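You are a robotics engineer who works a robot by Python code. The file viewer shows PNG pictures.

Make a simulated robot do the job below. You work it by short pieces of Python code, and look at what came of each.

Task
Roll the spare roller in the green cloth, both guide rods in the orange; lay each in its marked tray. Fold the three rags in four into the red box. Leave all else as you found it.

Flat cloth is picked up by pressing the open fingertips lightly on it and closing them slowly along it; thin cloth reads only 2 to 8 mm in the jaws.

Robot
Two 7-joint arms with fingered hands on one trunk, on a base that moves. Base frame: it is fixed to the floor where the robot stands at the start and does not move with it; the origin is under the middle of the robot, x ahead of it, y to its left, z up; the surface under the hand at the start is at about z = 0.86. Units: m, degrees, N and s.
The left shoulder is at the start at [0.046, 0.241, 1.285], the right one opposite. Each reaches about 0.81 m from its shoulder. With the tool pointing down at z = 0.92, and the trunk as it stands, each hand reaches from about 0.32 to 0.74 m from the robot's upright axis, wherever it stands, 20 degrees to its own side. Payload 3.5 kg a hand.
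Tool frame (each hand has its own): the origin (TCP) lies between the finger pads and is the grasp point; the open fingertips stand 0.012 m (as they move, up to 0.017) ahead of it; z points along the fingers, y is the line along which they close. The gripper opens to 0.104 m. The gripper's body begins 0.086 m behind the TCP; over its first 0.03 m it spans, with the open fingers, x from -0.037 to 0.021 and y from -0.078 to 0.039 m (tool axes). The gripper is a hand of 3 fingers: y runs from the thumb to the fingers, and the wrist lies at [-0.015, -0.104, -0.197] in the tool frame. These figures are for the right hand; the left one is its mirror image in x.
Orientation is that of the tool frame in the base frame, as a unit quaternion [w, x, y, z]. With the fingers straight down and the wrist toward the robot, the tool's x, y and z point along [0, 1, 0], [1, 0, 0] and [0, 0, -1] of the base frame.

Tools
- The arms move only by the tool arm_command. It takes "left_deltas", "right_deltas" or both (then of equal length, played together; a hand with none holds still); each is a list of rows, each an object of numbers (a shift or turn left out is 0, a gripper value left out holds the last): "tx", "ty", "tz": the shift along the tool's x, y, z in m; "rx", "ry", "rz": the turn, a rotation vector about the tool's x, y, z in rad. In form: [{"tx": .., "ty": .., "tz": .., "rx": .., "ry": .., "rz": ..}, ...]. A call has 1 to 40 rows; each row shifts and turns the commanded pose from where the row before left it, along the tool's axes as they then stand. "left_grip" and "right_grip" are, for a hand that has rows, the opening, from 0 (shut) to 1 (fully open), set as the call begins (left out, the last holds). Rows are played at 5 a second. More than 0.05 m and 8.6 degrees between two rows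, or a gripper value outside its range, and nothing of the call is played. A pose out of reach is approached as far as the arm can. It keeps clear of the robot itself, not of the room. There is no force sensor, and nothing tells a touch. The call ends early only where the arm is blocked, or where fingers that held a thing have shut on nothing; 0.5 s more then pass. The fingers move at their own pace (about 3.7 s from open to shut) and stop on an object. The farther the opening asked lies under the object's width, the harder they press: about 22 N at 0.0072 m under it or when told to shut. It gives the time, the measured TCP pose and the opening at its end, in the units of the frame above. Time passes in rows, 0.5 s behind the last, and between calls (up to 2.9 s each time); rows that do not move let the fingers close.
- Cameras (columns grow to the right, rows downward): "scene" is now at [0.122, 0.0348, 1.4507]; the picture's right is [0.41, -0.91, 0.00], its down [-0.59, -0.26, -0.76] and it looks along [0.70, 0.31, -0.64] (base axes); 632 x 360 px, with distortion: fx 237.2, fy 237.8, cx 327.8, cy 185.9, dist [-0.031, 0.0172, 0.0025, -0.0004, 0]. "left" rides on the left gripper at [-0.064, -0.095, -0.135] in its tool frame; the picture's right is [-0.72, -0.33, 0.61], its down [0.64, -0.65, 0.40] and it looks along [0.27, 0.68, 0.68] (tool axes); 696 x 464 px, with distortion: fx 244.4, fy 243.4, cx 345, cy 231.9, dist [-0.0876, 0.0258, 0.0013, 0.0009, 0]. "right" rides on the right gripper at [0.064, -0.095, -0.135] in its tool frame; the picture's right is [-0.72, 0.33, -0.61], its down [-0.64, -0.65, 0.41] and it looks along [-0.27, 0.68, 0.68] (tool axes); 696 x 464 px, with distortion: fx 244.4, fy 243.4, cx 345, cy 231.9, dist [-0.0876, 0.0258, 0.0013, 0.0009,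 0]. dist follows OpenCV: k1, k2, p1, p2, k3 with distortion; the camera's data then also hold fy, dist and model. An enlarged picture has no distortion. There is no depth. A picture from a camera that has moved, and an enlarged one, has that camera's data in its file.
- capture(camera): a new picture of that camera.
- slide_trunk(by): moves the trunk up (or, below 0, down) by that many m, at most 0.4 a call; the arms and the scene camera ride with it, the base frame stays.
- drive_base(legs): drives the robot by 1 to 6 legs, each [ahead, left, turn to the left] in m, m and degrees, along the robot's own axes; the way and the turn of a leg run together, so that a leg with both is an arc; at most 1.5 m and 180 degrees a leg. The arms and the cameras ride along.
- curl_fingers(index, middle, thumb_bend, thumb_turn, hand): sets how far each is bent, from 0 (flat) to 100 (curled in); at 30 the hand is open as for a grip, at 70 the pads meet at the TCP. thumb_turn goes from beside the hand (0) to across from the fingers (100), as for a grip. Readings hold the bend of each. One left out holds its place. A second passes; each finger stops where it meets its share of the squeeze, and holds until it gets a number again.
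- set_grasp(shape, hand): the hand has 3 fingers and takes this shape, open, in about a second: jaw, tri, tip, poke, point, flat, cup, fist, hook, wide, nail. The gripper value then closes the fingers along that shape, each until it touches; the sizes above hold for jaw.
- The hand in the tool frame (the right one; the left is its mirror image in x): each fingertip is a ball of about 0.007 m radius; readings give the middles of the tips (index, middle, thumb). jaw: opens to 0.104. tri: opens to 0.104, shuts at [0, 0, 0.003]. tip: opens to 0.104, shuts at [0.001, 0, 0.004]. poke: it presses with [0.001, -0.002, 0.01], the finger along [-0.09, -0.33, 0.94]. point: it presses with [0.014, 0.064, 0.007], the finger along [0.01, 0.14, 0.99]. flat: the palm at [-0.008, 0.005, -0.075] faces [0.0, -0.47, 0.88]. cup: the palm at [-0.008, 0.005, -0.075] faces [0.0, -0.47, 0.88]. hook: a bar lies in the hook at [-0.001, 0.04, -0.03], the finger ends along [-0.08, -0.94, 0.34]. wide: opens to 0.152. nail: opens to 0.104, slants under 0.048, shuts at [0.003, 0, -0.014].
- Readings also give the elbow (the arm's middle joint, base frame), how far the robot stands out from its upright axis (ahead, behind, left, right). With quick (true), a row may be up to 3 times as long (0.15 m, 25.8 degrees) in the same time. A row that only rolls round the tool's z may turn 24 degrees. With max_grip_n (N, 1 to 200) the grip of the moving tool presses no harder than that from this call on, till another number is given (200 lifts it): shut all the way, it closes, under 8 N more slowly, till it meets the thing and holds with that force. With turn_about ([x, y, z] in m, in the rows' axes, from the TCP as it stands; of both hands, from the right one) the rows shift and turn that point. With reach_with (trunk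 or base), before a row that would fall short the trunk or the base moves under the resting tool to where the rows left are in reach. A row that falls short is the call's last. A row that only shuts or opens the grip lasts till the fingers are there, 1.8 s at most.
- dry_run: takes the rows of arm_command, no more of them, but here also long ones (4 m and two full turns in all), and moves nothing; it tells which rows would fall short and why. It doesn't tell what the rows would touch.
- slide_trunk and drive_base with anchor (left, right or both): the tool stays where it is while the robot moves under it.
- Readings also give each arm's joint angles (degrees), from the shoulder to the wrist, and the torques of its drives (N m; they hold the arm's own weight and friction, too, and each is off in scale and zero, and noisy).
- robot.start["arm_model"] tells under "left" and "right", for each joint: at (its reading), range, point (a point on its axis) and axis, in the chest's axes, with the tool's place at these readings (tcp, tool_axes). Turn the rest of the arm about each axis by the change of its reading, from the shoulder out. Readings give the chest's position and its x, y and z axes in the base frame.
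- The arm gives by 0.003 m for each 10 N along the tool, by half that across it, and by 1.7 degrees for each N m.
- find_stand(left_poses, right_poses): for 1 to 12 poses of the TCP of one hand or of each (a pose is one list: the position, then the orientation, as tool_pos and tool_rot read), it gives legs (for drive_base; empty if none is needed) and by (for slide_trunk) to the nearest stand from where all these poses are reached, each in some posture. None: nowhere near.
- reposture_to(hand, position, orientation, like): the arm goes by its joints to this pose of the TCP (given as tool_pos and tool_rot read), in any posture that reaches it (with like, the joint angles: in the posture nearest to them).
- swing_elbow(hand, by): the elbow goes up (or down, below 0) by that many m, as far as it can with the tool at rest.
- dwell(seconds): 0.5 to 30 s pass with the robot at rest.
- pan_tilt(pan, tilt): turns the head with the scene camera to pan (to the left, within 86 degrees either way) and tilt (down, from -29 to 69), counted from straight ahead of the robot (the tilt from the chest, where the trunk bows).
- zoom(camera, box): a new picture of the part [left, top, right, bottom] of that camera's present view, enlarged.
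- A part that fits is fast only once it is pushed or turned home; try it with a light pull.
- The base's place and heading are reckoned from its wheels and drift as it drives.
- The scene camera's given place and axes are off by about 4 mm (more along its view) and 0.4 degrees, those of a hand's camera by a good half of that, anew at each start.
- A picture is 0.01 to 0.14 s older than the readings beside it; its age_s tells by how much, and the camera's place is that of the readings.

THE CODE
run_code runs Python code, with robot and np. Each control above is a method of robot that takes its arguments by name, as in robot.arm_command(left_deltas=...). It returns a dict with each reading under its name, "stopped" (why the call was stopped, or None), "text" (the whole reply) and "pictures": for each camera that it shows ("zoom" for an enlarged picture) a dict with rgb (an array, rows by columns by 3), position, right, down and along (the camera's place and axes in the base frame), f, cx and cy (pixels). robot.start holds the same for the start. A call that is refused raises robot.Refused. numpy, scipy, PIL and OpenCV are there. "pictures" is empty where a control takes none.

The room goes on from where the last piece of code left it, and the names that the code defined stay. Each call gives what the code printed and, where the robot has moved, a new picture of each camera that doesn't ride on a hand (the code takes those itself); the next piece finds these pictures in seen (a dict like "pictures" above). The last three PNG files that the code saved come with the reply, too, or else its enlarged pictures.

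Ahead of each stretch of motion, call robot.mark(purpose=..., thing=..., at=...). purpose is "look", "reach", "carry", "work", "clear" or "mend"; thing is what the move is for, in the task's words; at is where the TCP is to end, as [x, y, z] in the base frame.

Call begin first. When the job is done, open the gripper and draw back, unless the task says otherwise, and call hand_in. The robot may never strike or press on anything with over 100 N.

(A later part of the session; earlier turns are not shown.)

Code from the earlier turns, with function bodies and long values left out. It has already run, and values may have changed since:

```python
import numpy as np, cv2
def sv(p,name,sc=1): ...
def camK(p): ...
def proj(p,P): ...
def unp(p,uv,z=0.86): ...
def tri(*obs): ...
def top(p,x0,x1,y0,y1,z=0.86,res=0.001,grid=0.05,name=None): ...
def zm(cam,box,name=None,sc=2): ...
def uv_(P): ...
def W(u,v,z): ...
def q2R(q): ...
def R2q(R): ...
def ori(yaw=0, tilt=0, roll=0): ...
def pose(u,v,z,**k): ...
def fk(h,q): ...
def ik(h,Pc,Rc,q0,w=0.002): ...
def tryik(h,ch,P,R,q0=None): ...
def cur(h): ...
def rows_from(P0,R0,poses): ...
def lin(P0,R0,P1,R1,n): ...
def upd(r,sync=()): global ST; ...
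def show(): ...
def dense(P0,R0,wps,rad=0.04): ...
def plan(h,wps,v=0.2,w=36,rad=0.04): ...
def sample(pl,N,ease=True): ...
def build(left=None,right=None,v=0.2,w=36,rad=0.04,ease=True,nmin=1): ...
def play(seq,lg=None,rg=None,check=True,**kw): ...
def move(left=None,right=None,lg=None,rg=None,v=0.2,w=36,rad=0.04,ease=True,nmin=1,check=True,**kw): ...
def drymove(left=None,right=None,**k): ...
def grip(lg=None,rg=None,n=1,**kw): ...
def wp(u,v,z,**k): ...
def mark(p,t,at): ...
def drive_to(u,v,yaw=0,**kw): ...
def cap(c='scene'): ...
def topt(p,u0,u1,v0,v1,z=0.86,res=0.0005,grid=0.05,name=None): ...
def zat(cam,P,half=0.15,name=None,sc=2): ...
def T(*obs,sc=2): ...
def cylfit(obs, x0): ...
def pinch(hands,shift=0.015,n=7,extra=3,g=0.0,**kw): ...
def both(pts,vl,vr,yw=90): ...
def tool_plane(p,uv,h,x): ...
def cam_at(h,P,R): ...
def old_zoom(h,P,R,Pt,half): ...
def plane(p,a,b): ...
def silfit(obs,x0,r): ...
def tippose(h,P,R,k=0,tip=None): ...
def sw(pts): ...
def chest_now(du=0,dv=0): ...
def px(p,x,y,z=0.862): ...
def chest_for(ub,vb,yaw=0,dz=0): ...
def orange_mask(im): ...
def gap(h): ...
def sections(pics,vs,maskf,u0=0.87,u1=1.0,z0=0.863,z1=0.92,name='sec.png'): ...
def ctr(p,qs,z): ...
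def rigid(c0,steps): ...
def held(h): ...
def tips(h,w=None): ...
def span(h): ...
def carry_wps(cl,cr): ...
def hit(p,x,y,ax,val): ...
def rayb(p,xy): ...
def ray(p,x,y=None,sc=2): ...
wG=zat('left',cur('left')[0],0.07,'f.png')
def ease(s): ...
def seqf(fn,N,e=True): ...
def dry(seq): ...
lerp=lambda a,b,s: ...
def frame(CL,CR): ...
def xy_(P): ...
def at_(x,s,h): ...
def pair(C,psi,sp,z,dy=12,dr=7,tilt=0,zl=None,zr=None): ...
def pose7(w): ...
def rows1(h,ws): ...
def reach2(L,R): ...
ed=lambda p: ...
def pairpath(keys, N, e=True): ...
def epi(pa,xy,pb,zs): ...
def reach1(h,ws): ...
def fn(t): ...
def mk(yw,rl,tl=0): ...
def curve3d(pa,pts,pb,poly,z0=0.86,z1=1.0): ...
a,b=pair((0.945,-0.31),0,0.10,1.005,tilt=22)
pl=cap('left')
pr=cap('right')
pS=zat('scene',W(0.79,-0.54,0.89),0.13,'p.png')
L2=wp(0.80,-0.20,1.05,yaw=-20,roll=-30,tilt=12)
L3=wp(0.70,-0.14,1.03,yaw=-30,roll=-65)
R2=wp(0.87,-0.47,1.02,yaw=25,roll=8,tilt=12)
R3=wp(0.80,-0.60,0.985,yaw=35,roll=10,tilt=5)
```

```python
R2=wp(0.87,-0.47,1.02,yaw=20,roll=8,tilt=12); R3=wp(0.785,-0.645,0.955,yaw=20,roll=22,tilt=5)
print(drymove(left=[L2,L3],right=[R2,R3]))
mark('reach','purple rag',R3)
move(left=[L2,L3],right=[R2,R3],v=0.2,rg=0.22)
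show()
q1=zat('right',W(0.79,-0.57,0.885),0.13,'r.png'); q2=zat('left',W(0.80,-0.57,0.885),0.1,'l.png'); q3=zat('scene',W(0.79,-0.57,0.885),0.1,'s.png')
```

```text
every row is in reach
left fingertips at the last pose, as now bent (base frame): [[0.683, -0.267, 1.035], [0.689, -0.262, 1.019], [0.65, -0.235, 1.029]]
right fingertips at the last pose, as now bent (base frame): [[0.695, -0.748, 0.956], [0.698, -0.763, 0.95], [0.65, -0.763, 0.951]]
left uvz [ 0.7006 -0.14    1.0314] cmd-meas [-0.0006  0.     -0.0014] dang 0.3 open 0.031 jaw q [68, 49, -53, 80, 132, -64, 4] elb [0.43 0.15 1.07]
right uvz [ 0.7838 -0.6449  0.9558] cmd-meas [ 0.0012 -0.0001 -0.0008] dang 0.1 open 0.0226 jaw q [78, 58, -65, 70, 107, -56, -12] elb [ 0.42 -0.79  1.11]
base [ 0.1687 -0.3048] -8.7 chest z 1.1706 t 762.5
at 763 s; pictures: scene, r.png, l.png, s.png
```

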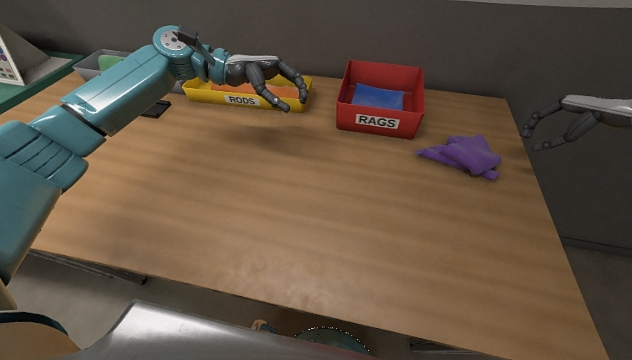

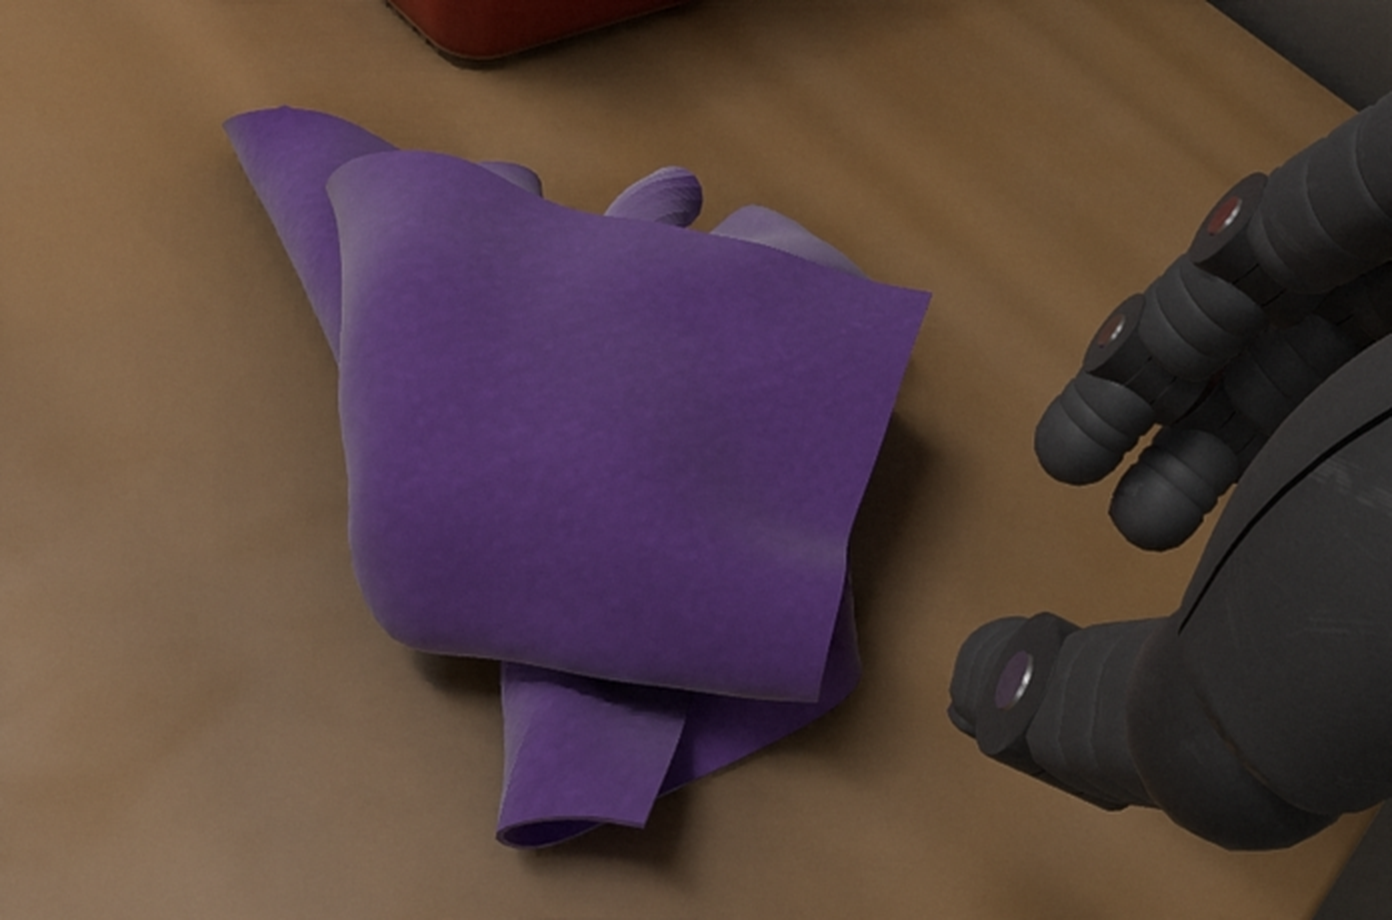

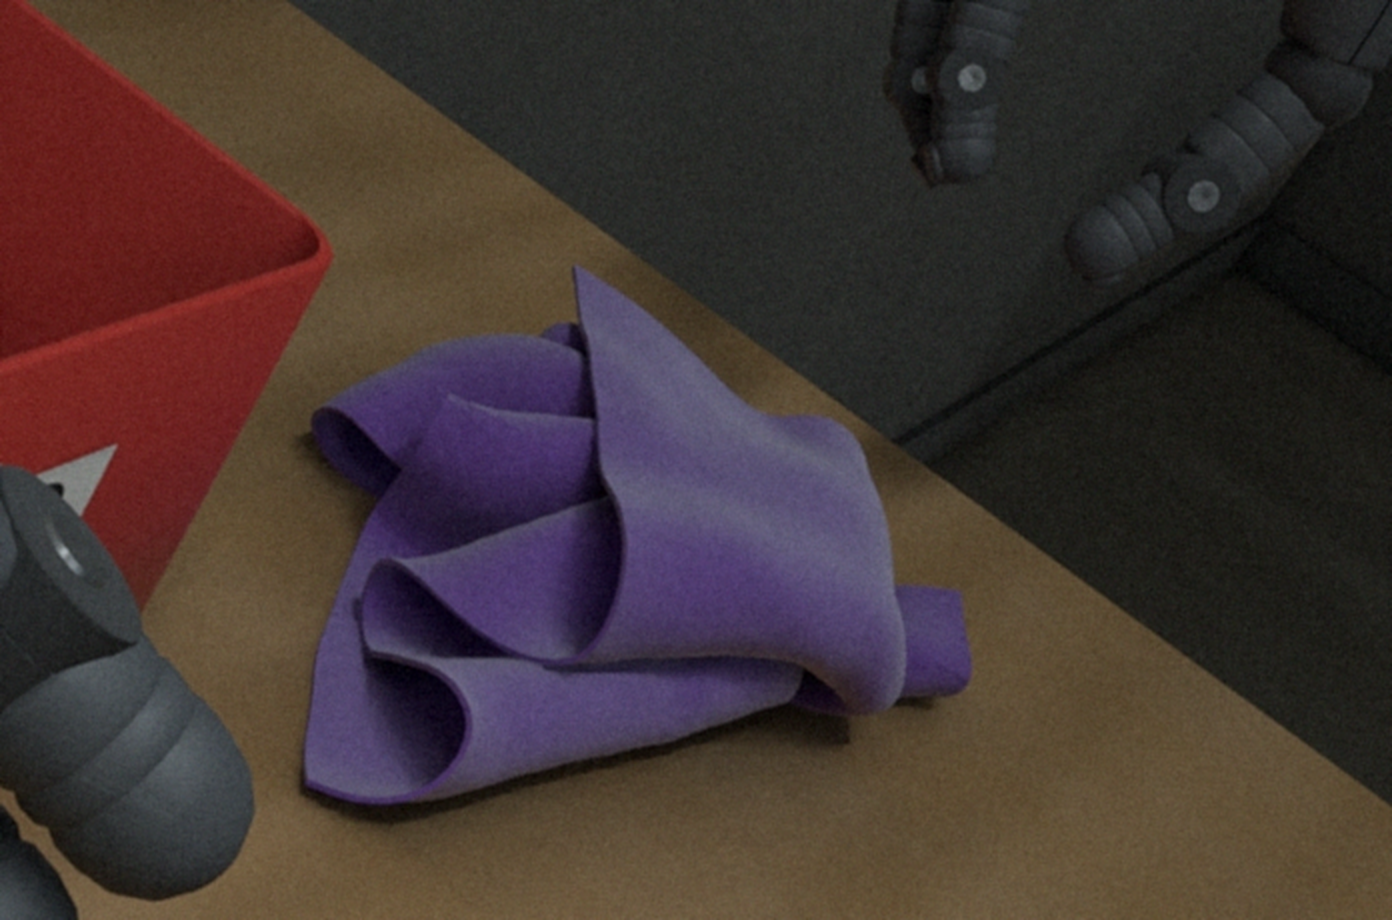

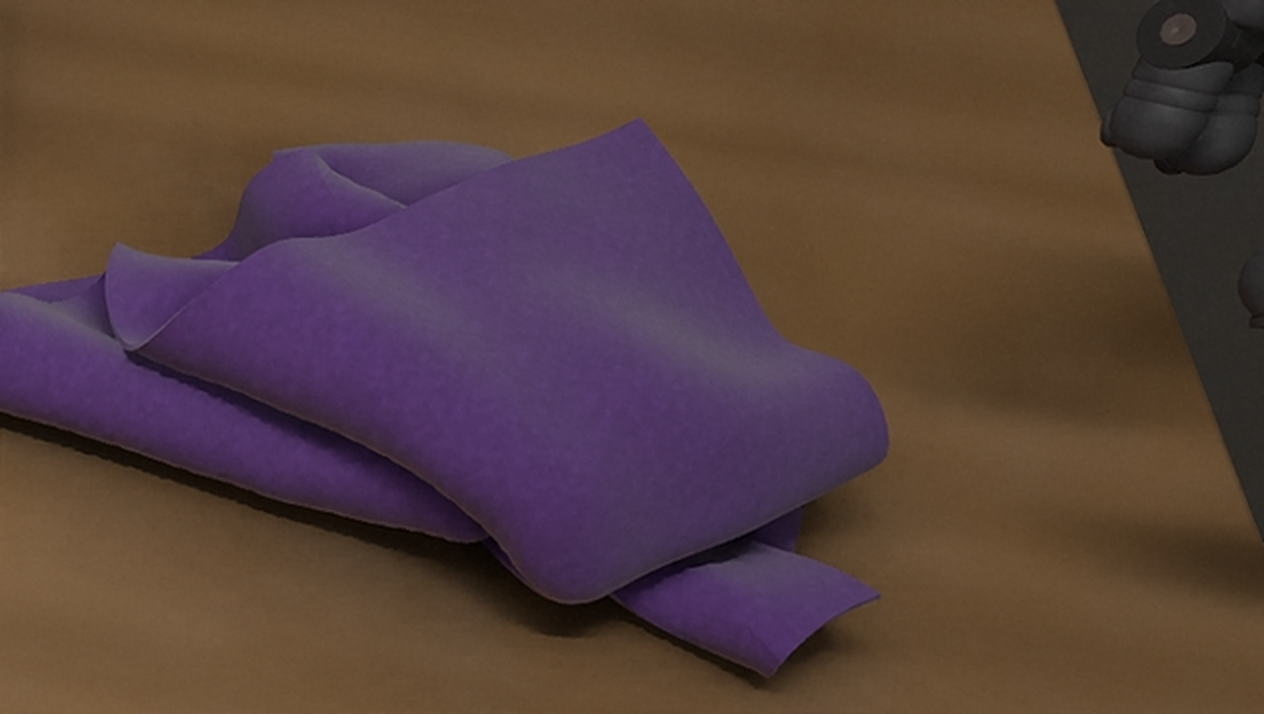

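```python
PK=T((q1,(932,293)),(q2,(575,266)),(q3,(640,119)))
print('edge1',curve3d(q1,[(880,281),(800,255),(710,234),(600,215)],q2,[(575,266),(580,320),(592,380),(597,430),(603,478),(620,520)],z1=0.95))
print('edge2',curve3d(q1,[(915,345),(892,420),(862,505),(848,550)],q2,[(575,266),(650,320),(720,378),(765,415),(820,420)],z1=0.95))
print('N'); T((q1,(644,826)),(q2,(962,592)),(q3,(880,597)))
print('under',T((q1,(755,207)),(q2,(318,415))))
print(curve3d(q1,[(800,228),(850,262)],q2,[(318,415),(380,375),(430,345),(490,335),(580,350)],z1=0.95))
```

```text
[ 0.844  -0.5702  0.904 ] [0.0022, 0.0027, 0.0013]
edge1 [([0.836, -0.561, 0.902], 0.5), ([0.826, -0.547, 0.903], 0.5), ([0.814, -0.531, 0.902], 0.4), ([0.8, -0.513, 0.9], 0.8)]
edge2 [([0.829, -0.58, 0.903], 0.6), ([0.814, -0.589, 0.898], 0.9), ([0.798, -0.599, 0.893], 0.4), ([0.788, -0.605, 0.896], 7.1)]
N
[ 0.7404 -0.6147  0.8785] [0.004, 0.0035, 0.0022]
[ 0.854  -0.5058  0.8714] [0.0025, 0.0025]
under [ 0.76431798 -0.63317476  0.87139543]
[([0.832, -0.539, 0.901], 0.5), ([0.862, -0.532, 0.866], 0.4)]
at 763 s; pictures: none, as the robot has not moved
```

```python
print('tube',curve3d(q3,[(330,147),(420,142),(500,153)],q2,[(318,415),(380,375),(430,345),(490,335),(580,350)],z1=0.95))
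o=dict(yaw=-12,roll=0,tilt=-10)
g=wp(0.8265,-0.5695,0.903,**o); pre=wp(0.831,-0.572,0.93,**o); mid=wp(0.815,-0.60,0.95,yaw=0,roll=8,tilt=-3)
t=drymove(right=[mid,pre,g]); print(t)
if 'short' not in t:
    mark('reach','purple rag',g)
    move(right=[mid,pre],rg=0.45,v=0.1)
    print(tips('right').round(4),tips('right',g).round(4))
    q4=zat('right',PK,0.07,'r.png'); q5=zat('left',PK,0.06,'l.png'); q6=zat('scene',PK,0.07,'s.png')
```

```text
tube [([0.857, -0.519, 0.873], 0.6), ([0.857, -0.536, 0.879], 0.4), ([0.861, -0.555, 0.876], 0.5)]
every row is in reach
right fingertips at the last pose, as now bent (base frame): [[0.744, -0.692, 0.897], [0.738, -0.708, 0.897], [0.707, -0.684, 0.904]]
[[ 0.8592 -0.5718  0.9218]
 [ 0.8561 -0.5891  0.9227]
 [ 0.7992 -0.5658  0.933 ]] [[ 0.8557 -0.5692  0.8937]
 [ 0.8526 -0.5864  0.8946]
 [ 0.7958 -0.5632  0.9051]]
at 765 s; pictures: scene, r.png, l.png, s.png
```

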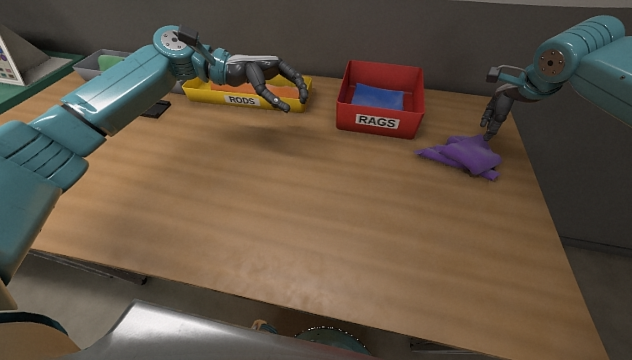

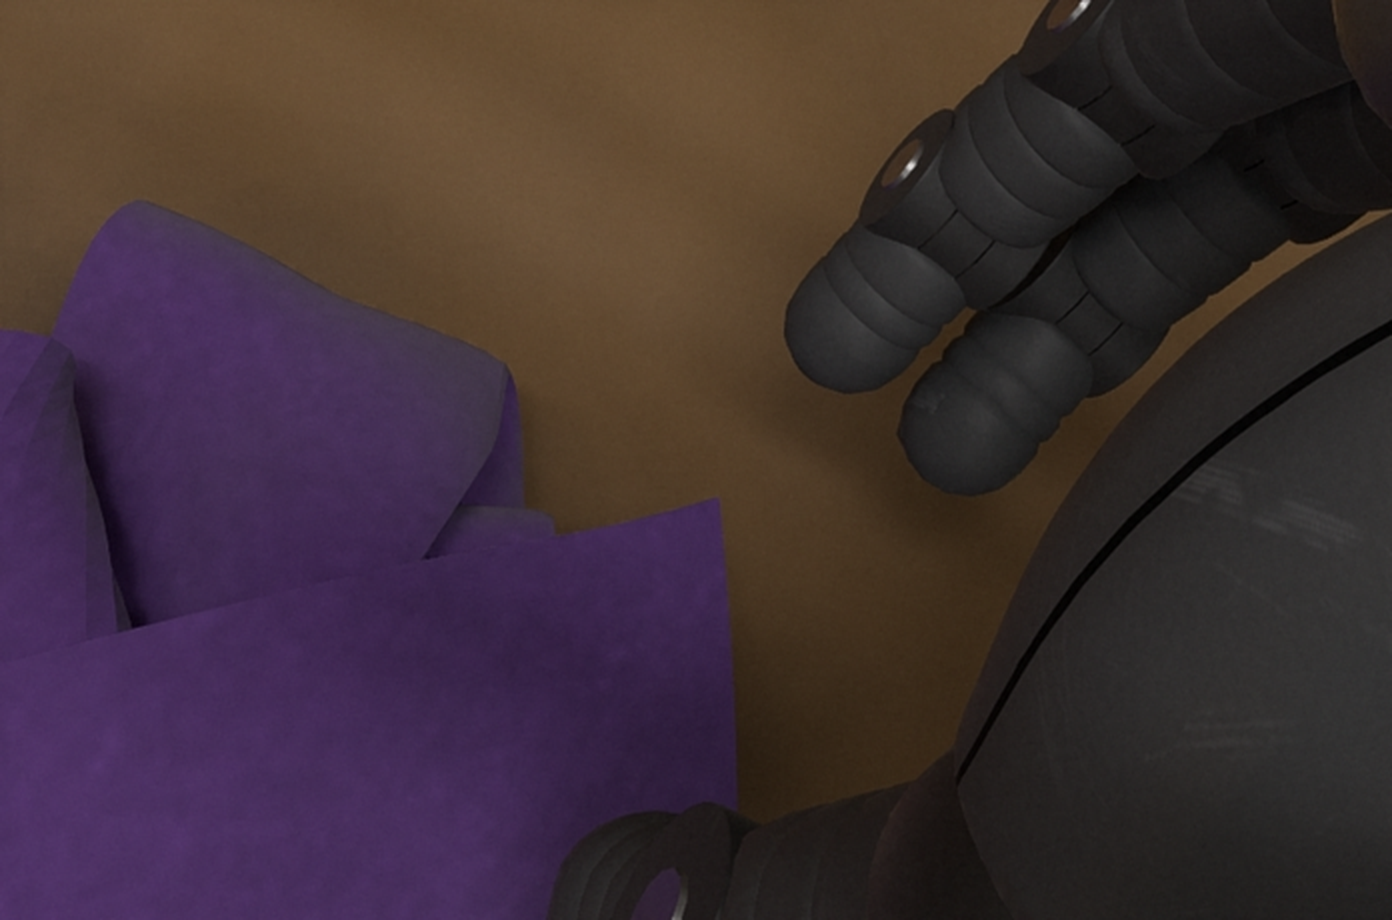

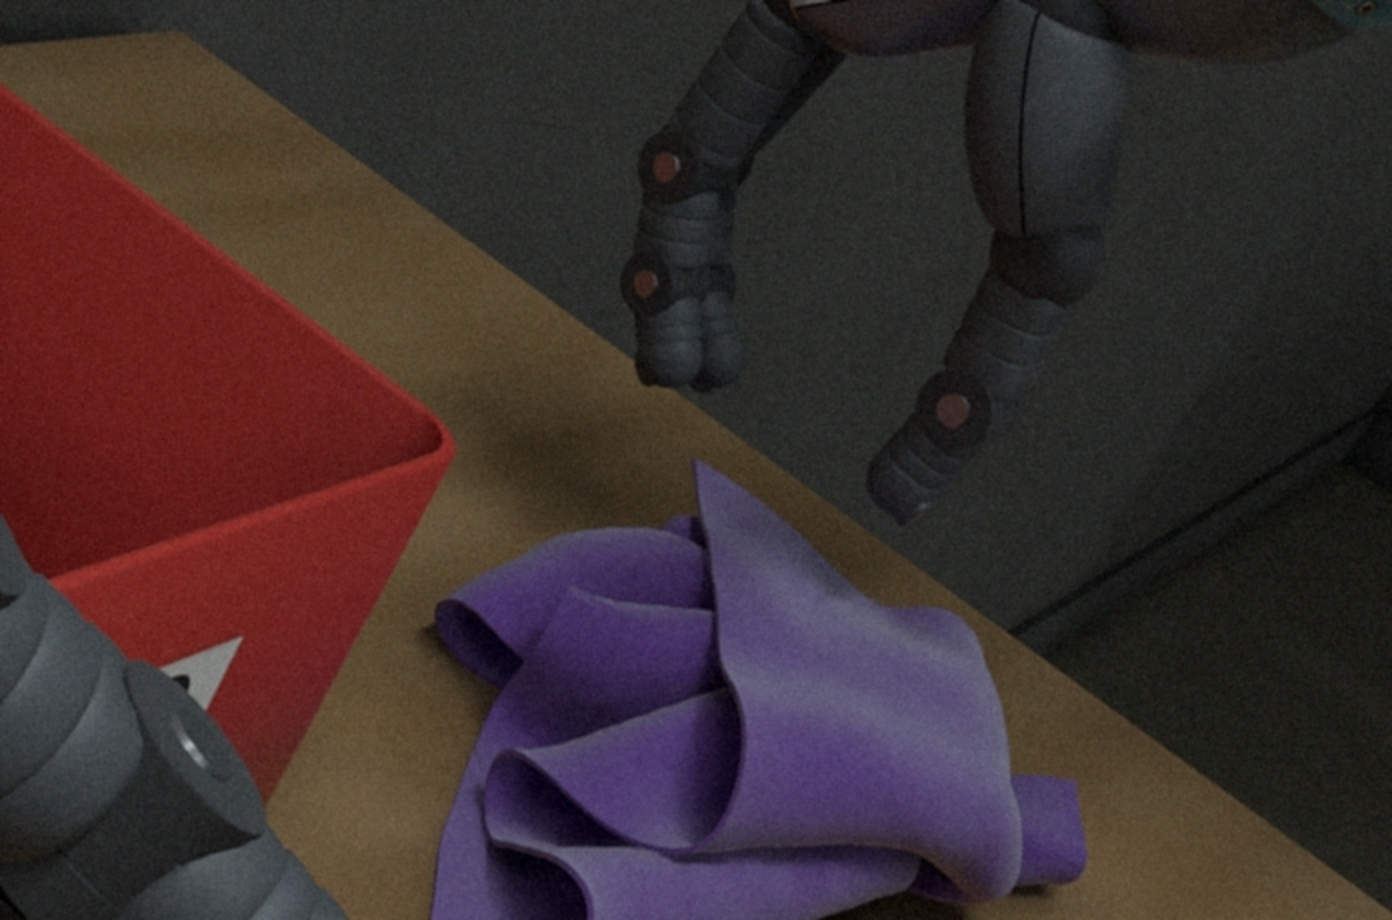

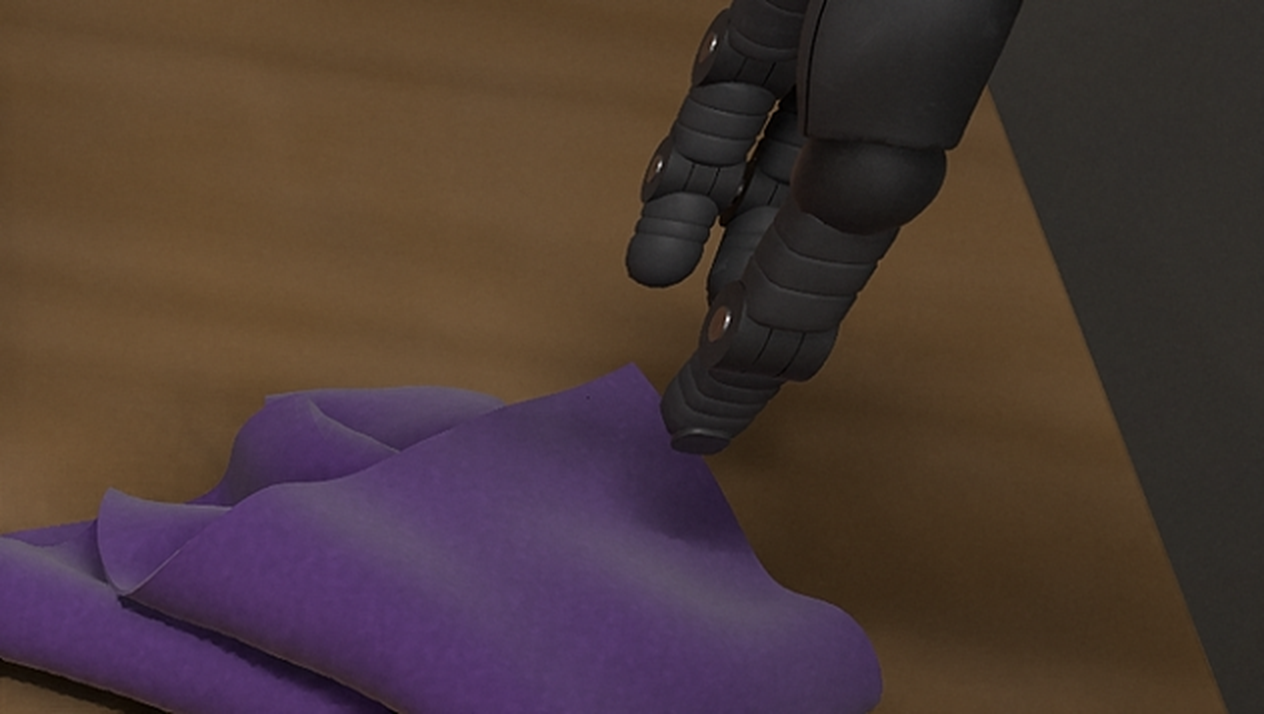

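```python
T((q4,(719,498)),(q1,(932,293))); T((q4,(719,498)),(q5,(696,460)),(q6,(633,363)))
print('idx'); T((q4,(850,330)),(q5,(668,358)),(q6,(663,255)))
g=wp(0.8265,-0.568,0.9035,**o)
move(right=[g],v=0.06)
print(tips('right').round(4))
q4=zat('right',PK,0.07,'r.png'); q5=zat('left',PK,0.06,'l.png')
```

```text
[ 0.84   -0.5723  0.9054] [0.0, 0.0]
[ 0.8423 -0.5699  0.906 ] [0.0034, 0.0025, 0.0021]
idx
[ 0.86   -0.5712  0.9205] [0.0039, 0.0029, 0.0022]
[[ 0.8553 -0.5677  0.8952]
 [ 0.8522 -0.5849  0.8961]
 [ 0.7953 -0.5618  0.9064]]
at 766 s; pictures: scene, r.png, l.png
```

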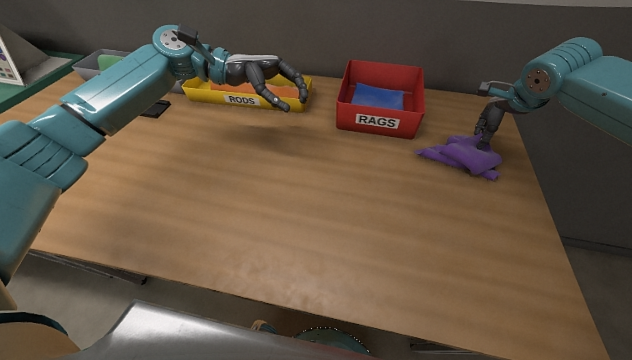

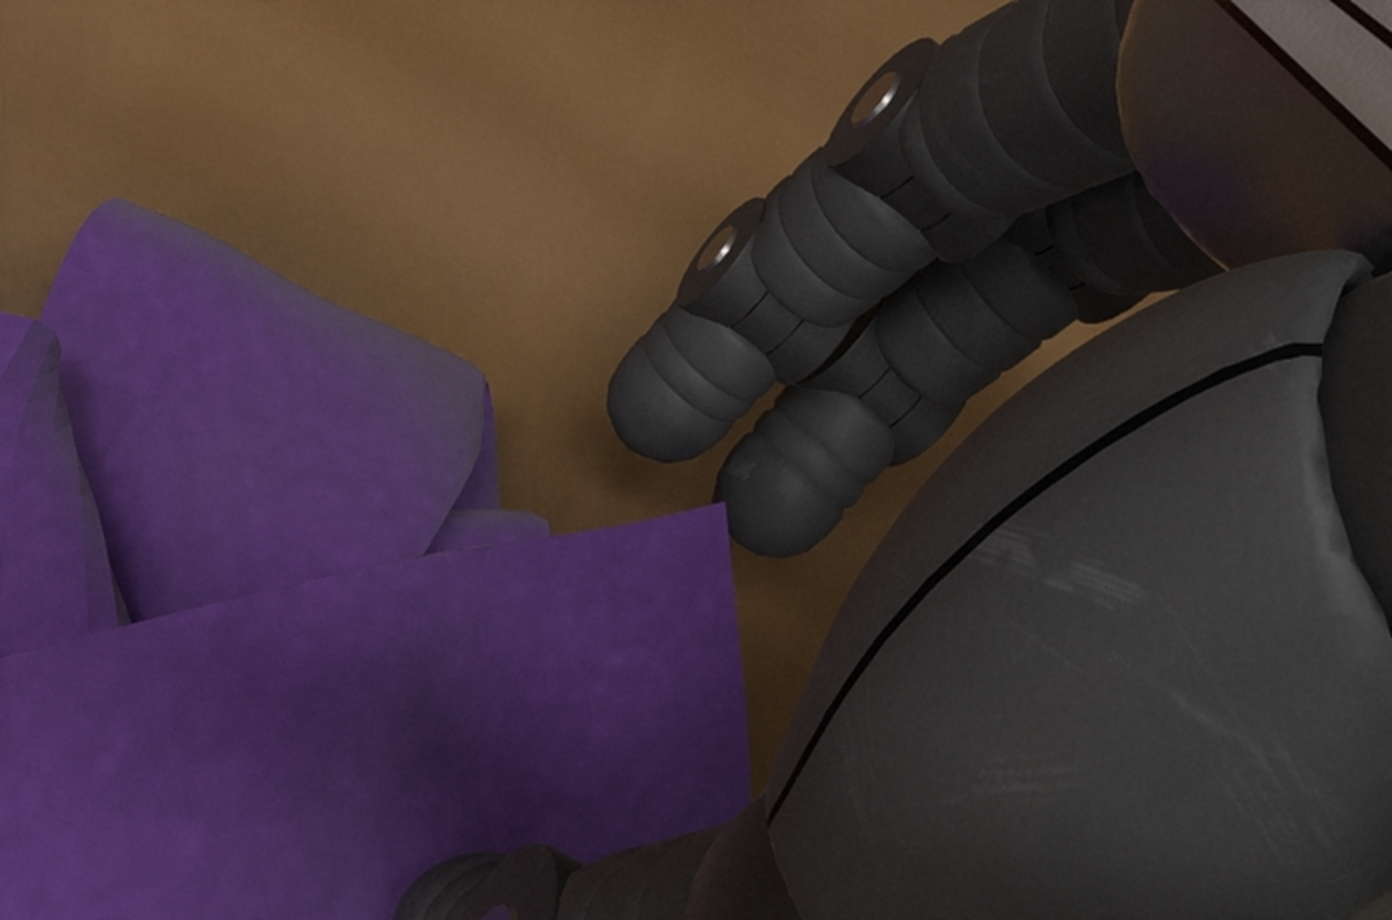

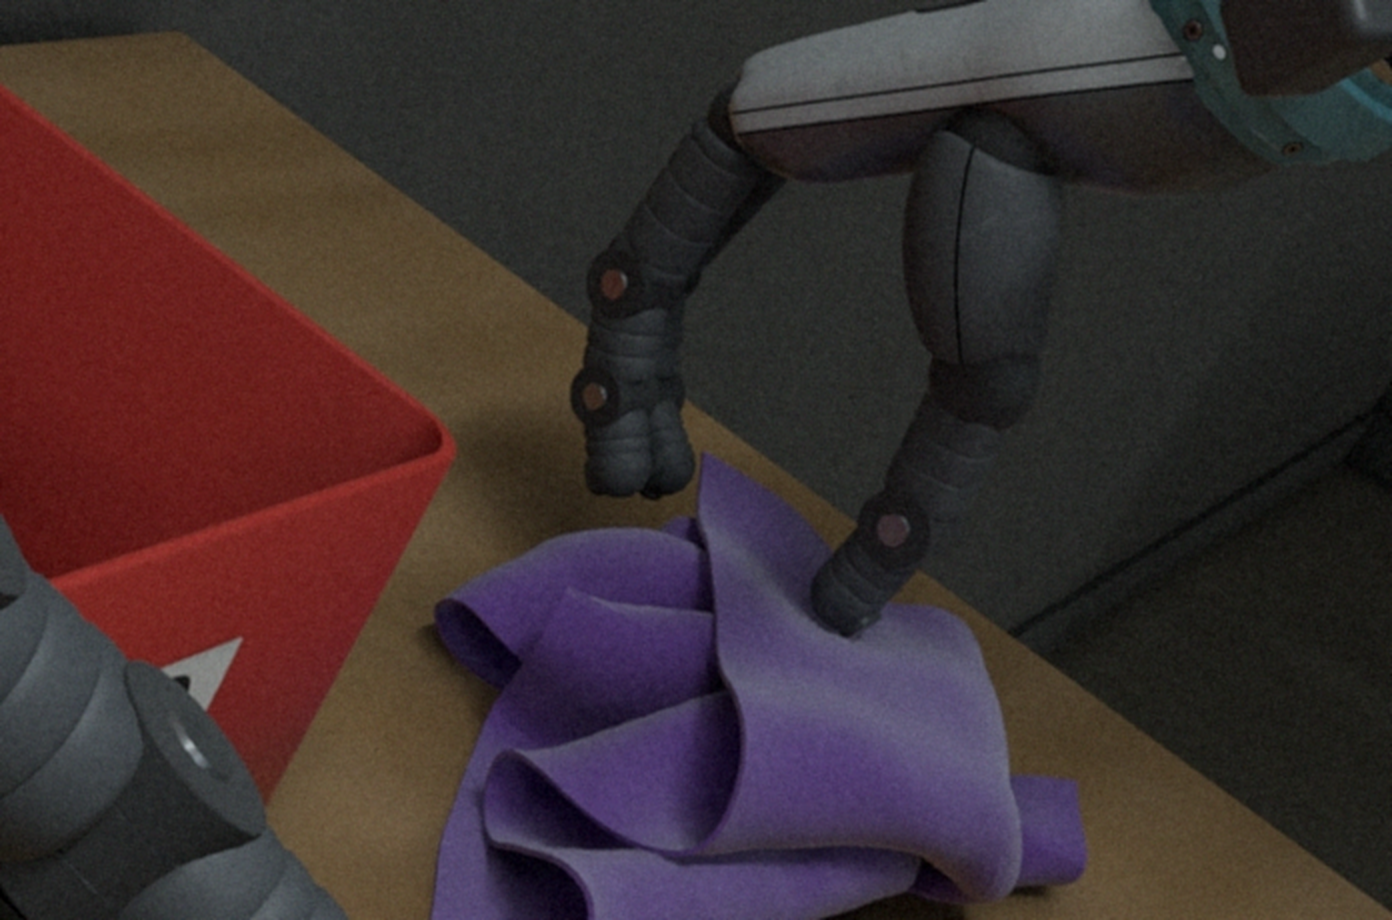

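```python
dirn=np.array([np.cos(np.radians(-12)),np.sin(np.radians(-12)),0]); P=np.array([0.8265,-0.568,0.9035])
sh=[-.005,-.009,-.011,-.010,-.008,-.0055,-.003,-.002,-.002,-.002,-.002]; dz=[.002,.004,.005,.0055,.006,.006,.006,.006,.006,.006,.006]
play({'right':[wp(*(P+dirn*s+np.array([0,0,z])),**o) for s,z in zip(sh,dz)]},rg=0.0,check=False)
print(held('right'))
q4=zat('right',PK,0.07,'r.png'); q5=zat('left',PK,0.06,'l.png'); q6=zat('scene',PK,0.07,'s.png')
```

```text
(0.0125, 0.0112, 0.0082)
at 771 s; pictures: scene, r.png, l.png, s.png
```

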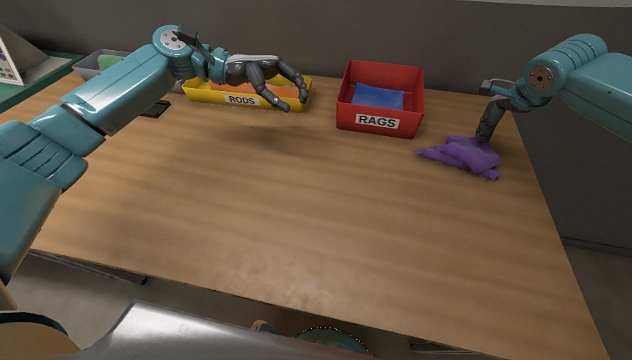

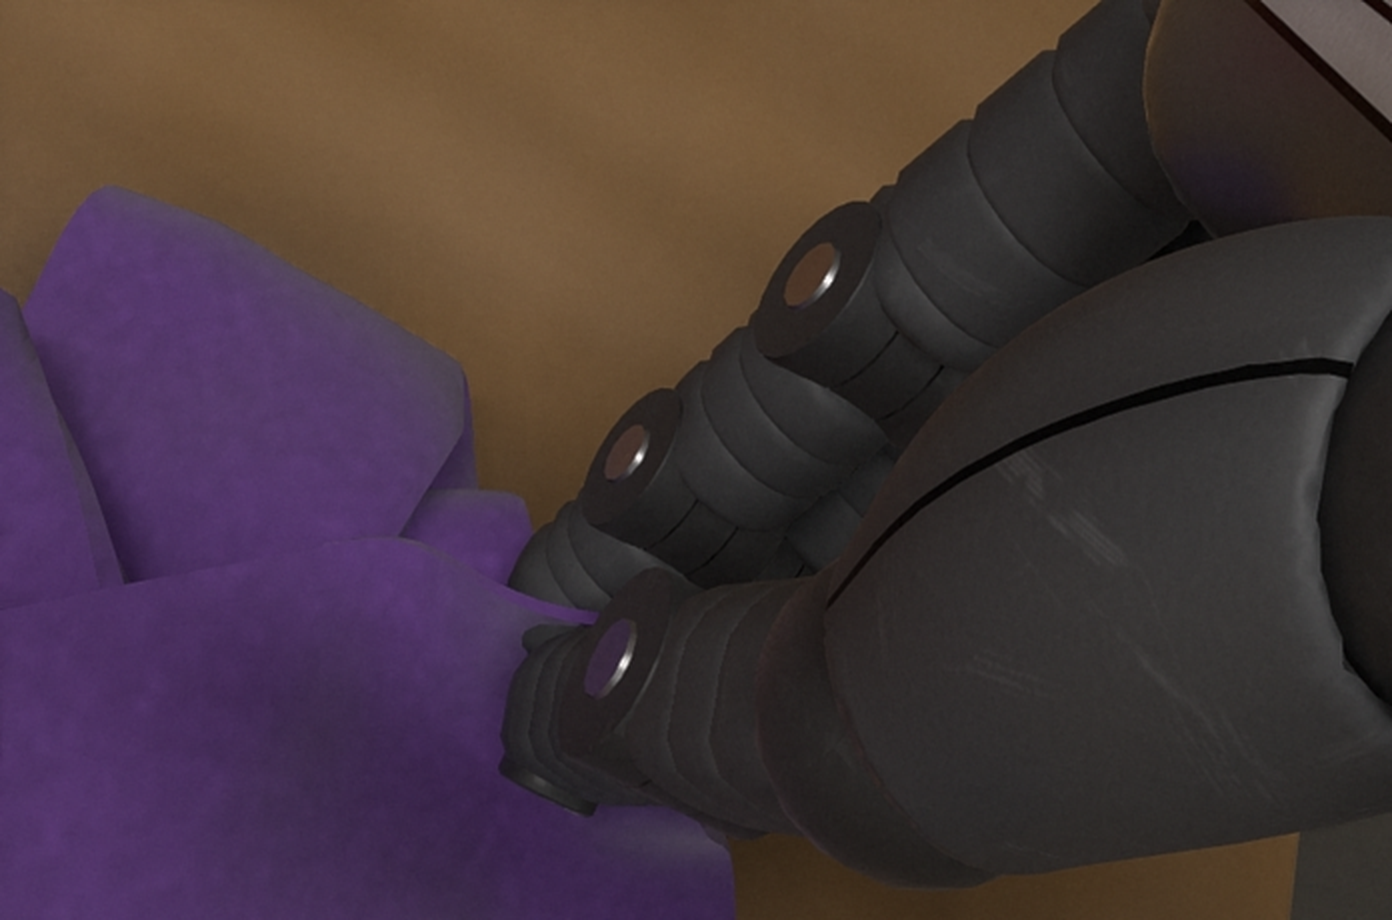

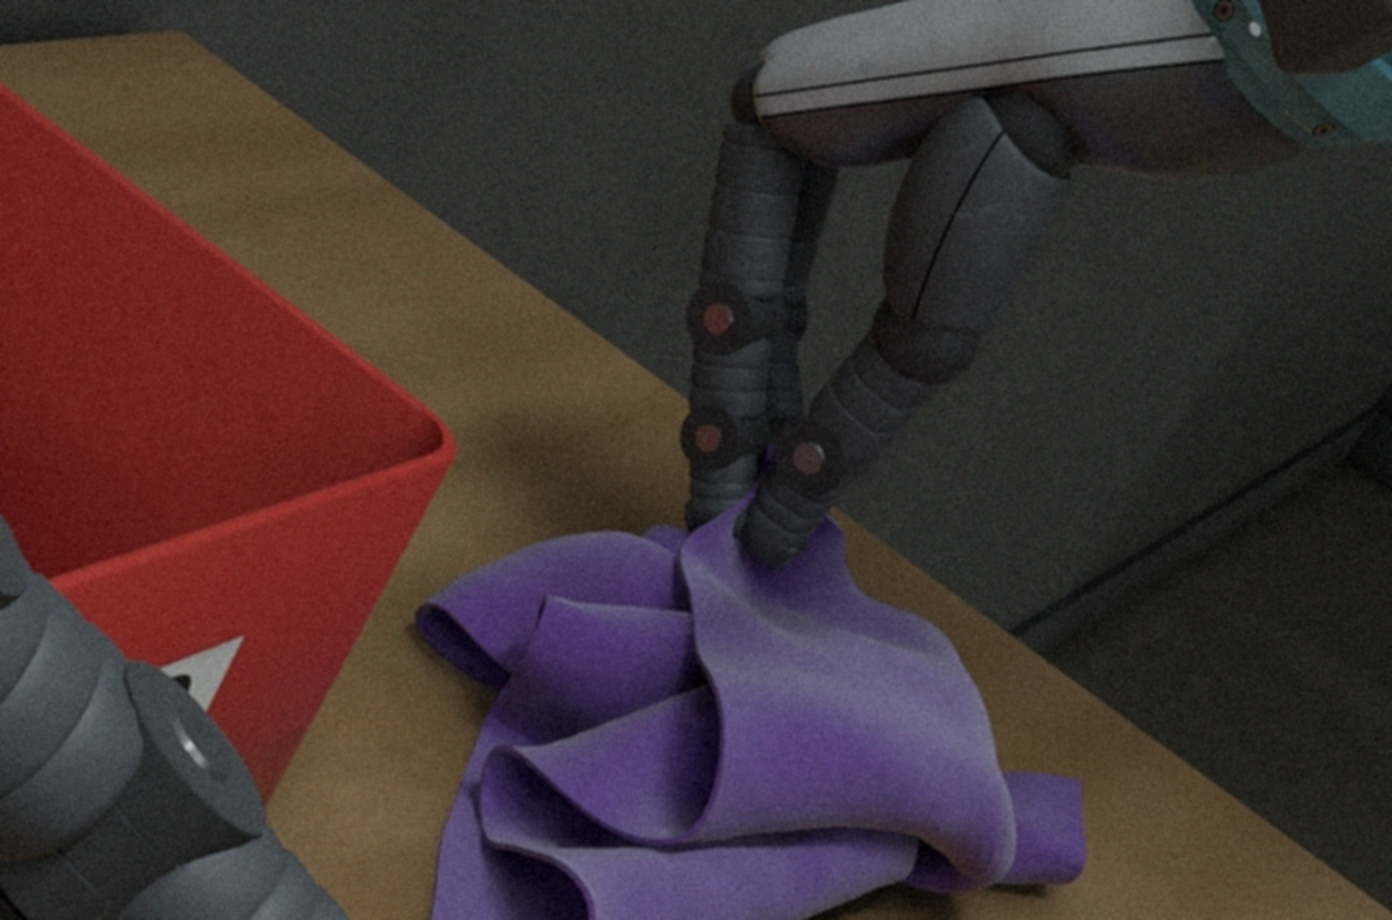

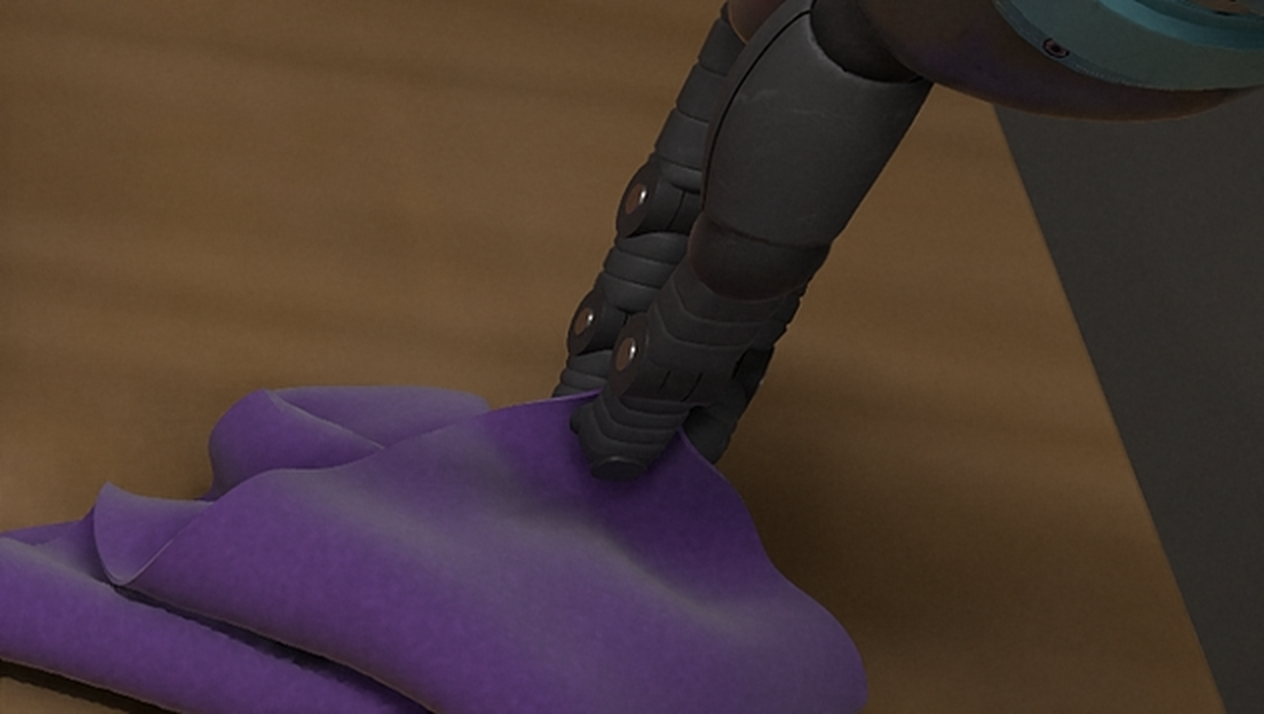

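```python
w1=wp(0.805,-0.565,0.98,yaw=-12,tilt=-3); w2=wp(0.745,-0.53,1.15,yaw=-12,tilt=6); w3=wp(0.69,-0.44,1.27,yaw=-15,tilt=9); w4=wp(0.65,-0.33,1.30,yaw=-20,tilt=8)
t=drymove(right=[w1,w2,w3,w4],v=0.14,rad=0.05); print(t)
if 'short' not in t:
    mark('work','purple rag',w4)
    try: move(right=[w1,w2,w3,w4],v=0.14,rad=0.05)
    except RuntimeError as e: print(e)
    upd(robot.pan_tilt(pan=0,tilt=36))
    show(); print(held('right'))
    ps=cap('scene'); sv(ps,'s.png',2); pl=cap('left'); sv(pl,'l.png',2); pr=cap('right'); sv(pr,'r.png',2)
```

```text
every row is in reach
right fingertips at the last pose, as now bent (base frame): [[0.598, -0.423, 1.296], [0.583, -0.436, 1.297], [0.587, -0.424, 1.296]]
left uvz [ 0.7009 -0.1403  1.031 ] cmd-meas [-0.0009  0.0003 -0.001 ] dang 0.2 open 0.031 jaw q [68, 49, -53, 80, 132, -64, 4] elb [0.44 0.15 1.07]
right uvz [ 0.6495 -0.3296  1.3002] cmd-meas [ 0.0005 -0.0004 -0.0002] dang 0.3 open 0.0 jaw q [149, 8, -91, 79, 92, -105, 86] elb [ 0.45 -0.55  1.4 ]
base [ 0.1687 -0.3048] -8.7 chest z 1.1696 t 780.6
(0.0107, 0.0089, 0.0021)
at 783 s; pictures: scene, s.png, l.png, r.png
```

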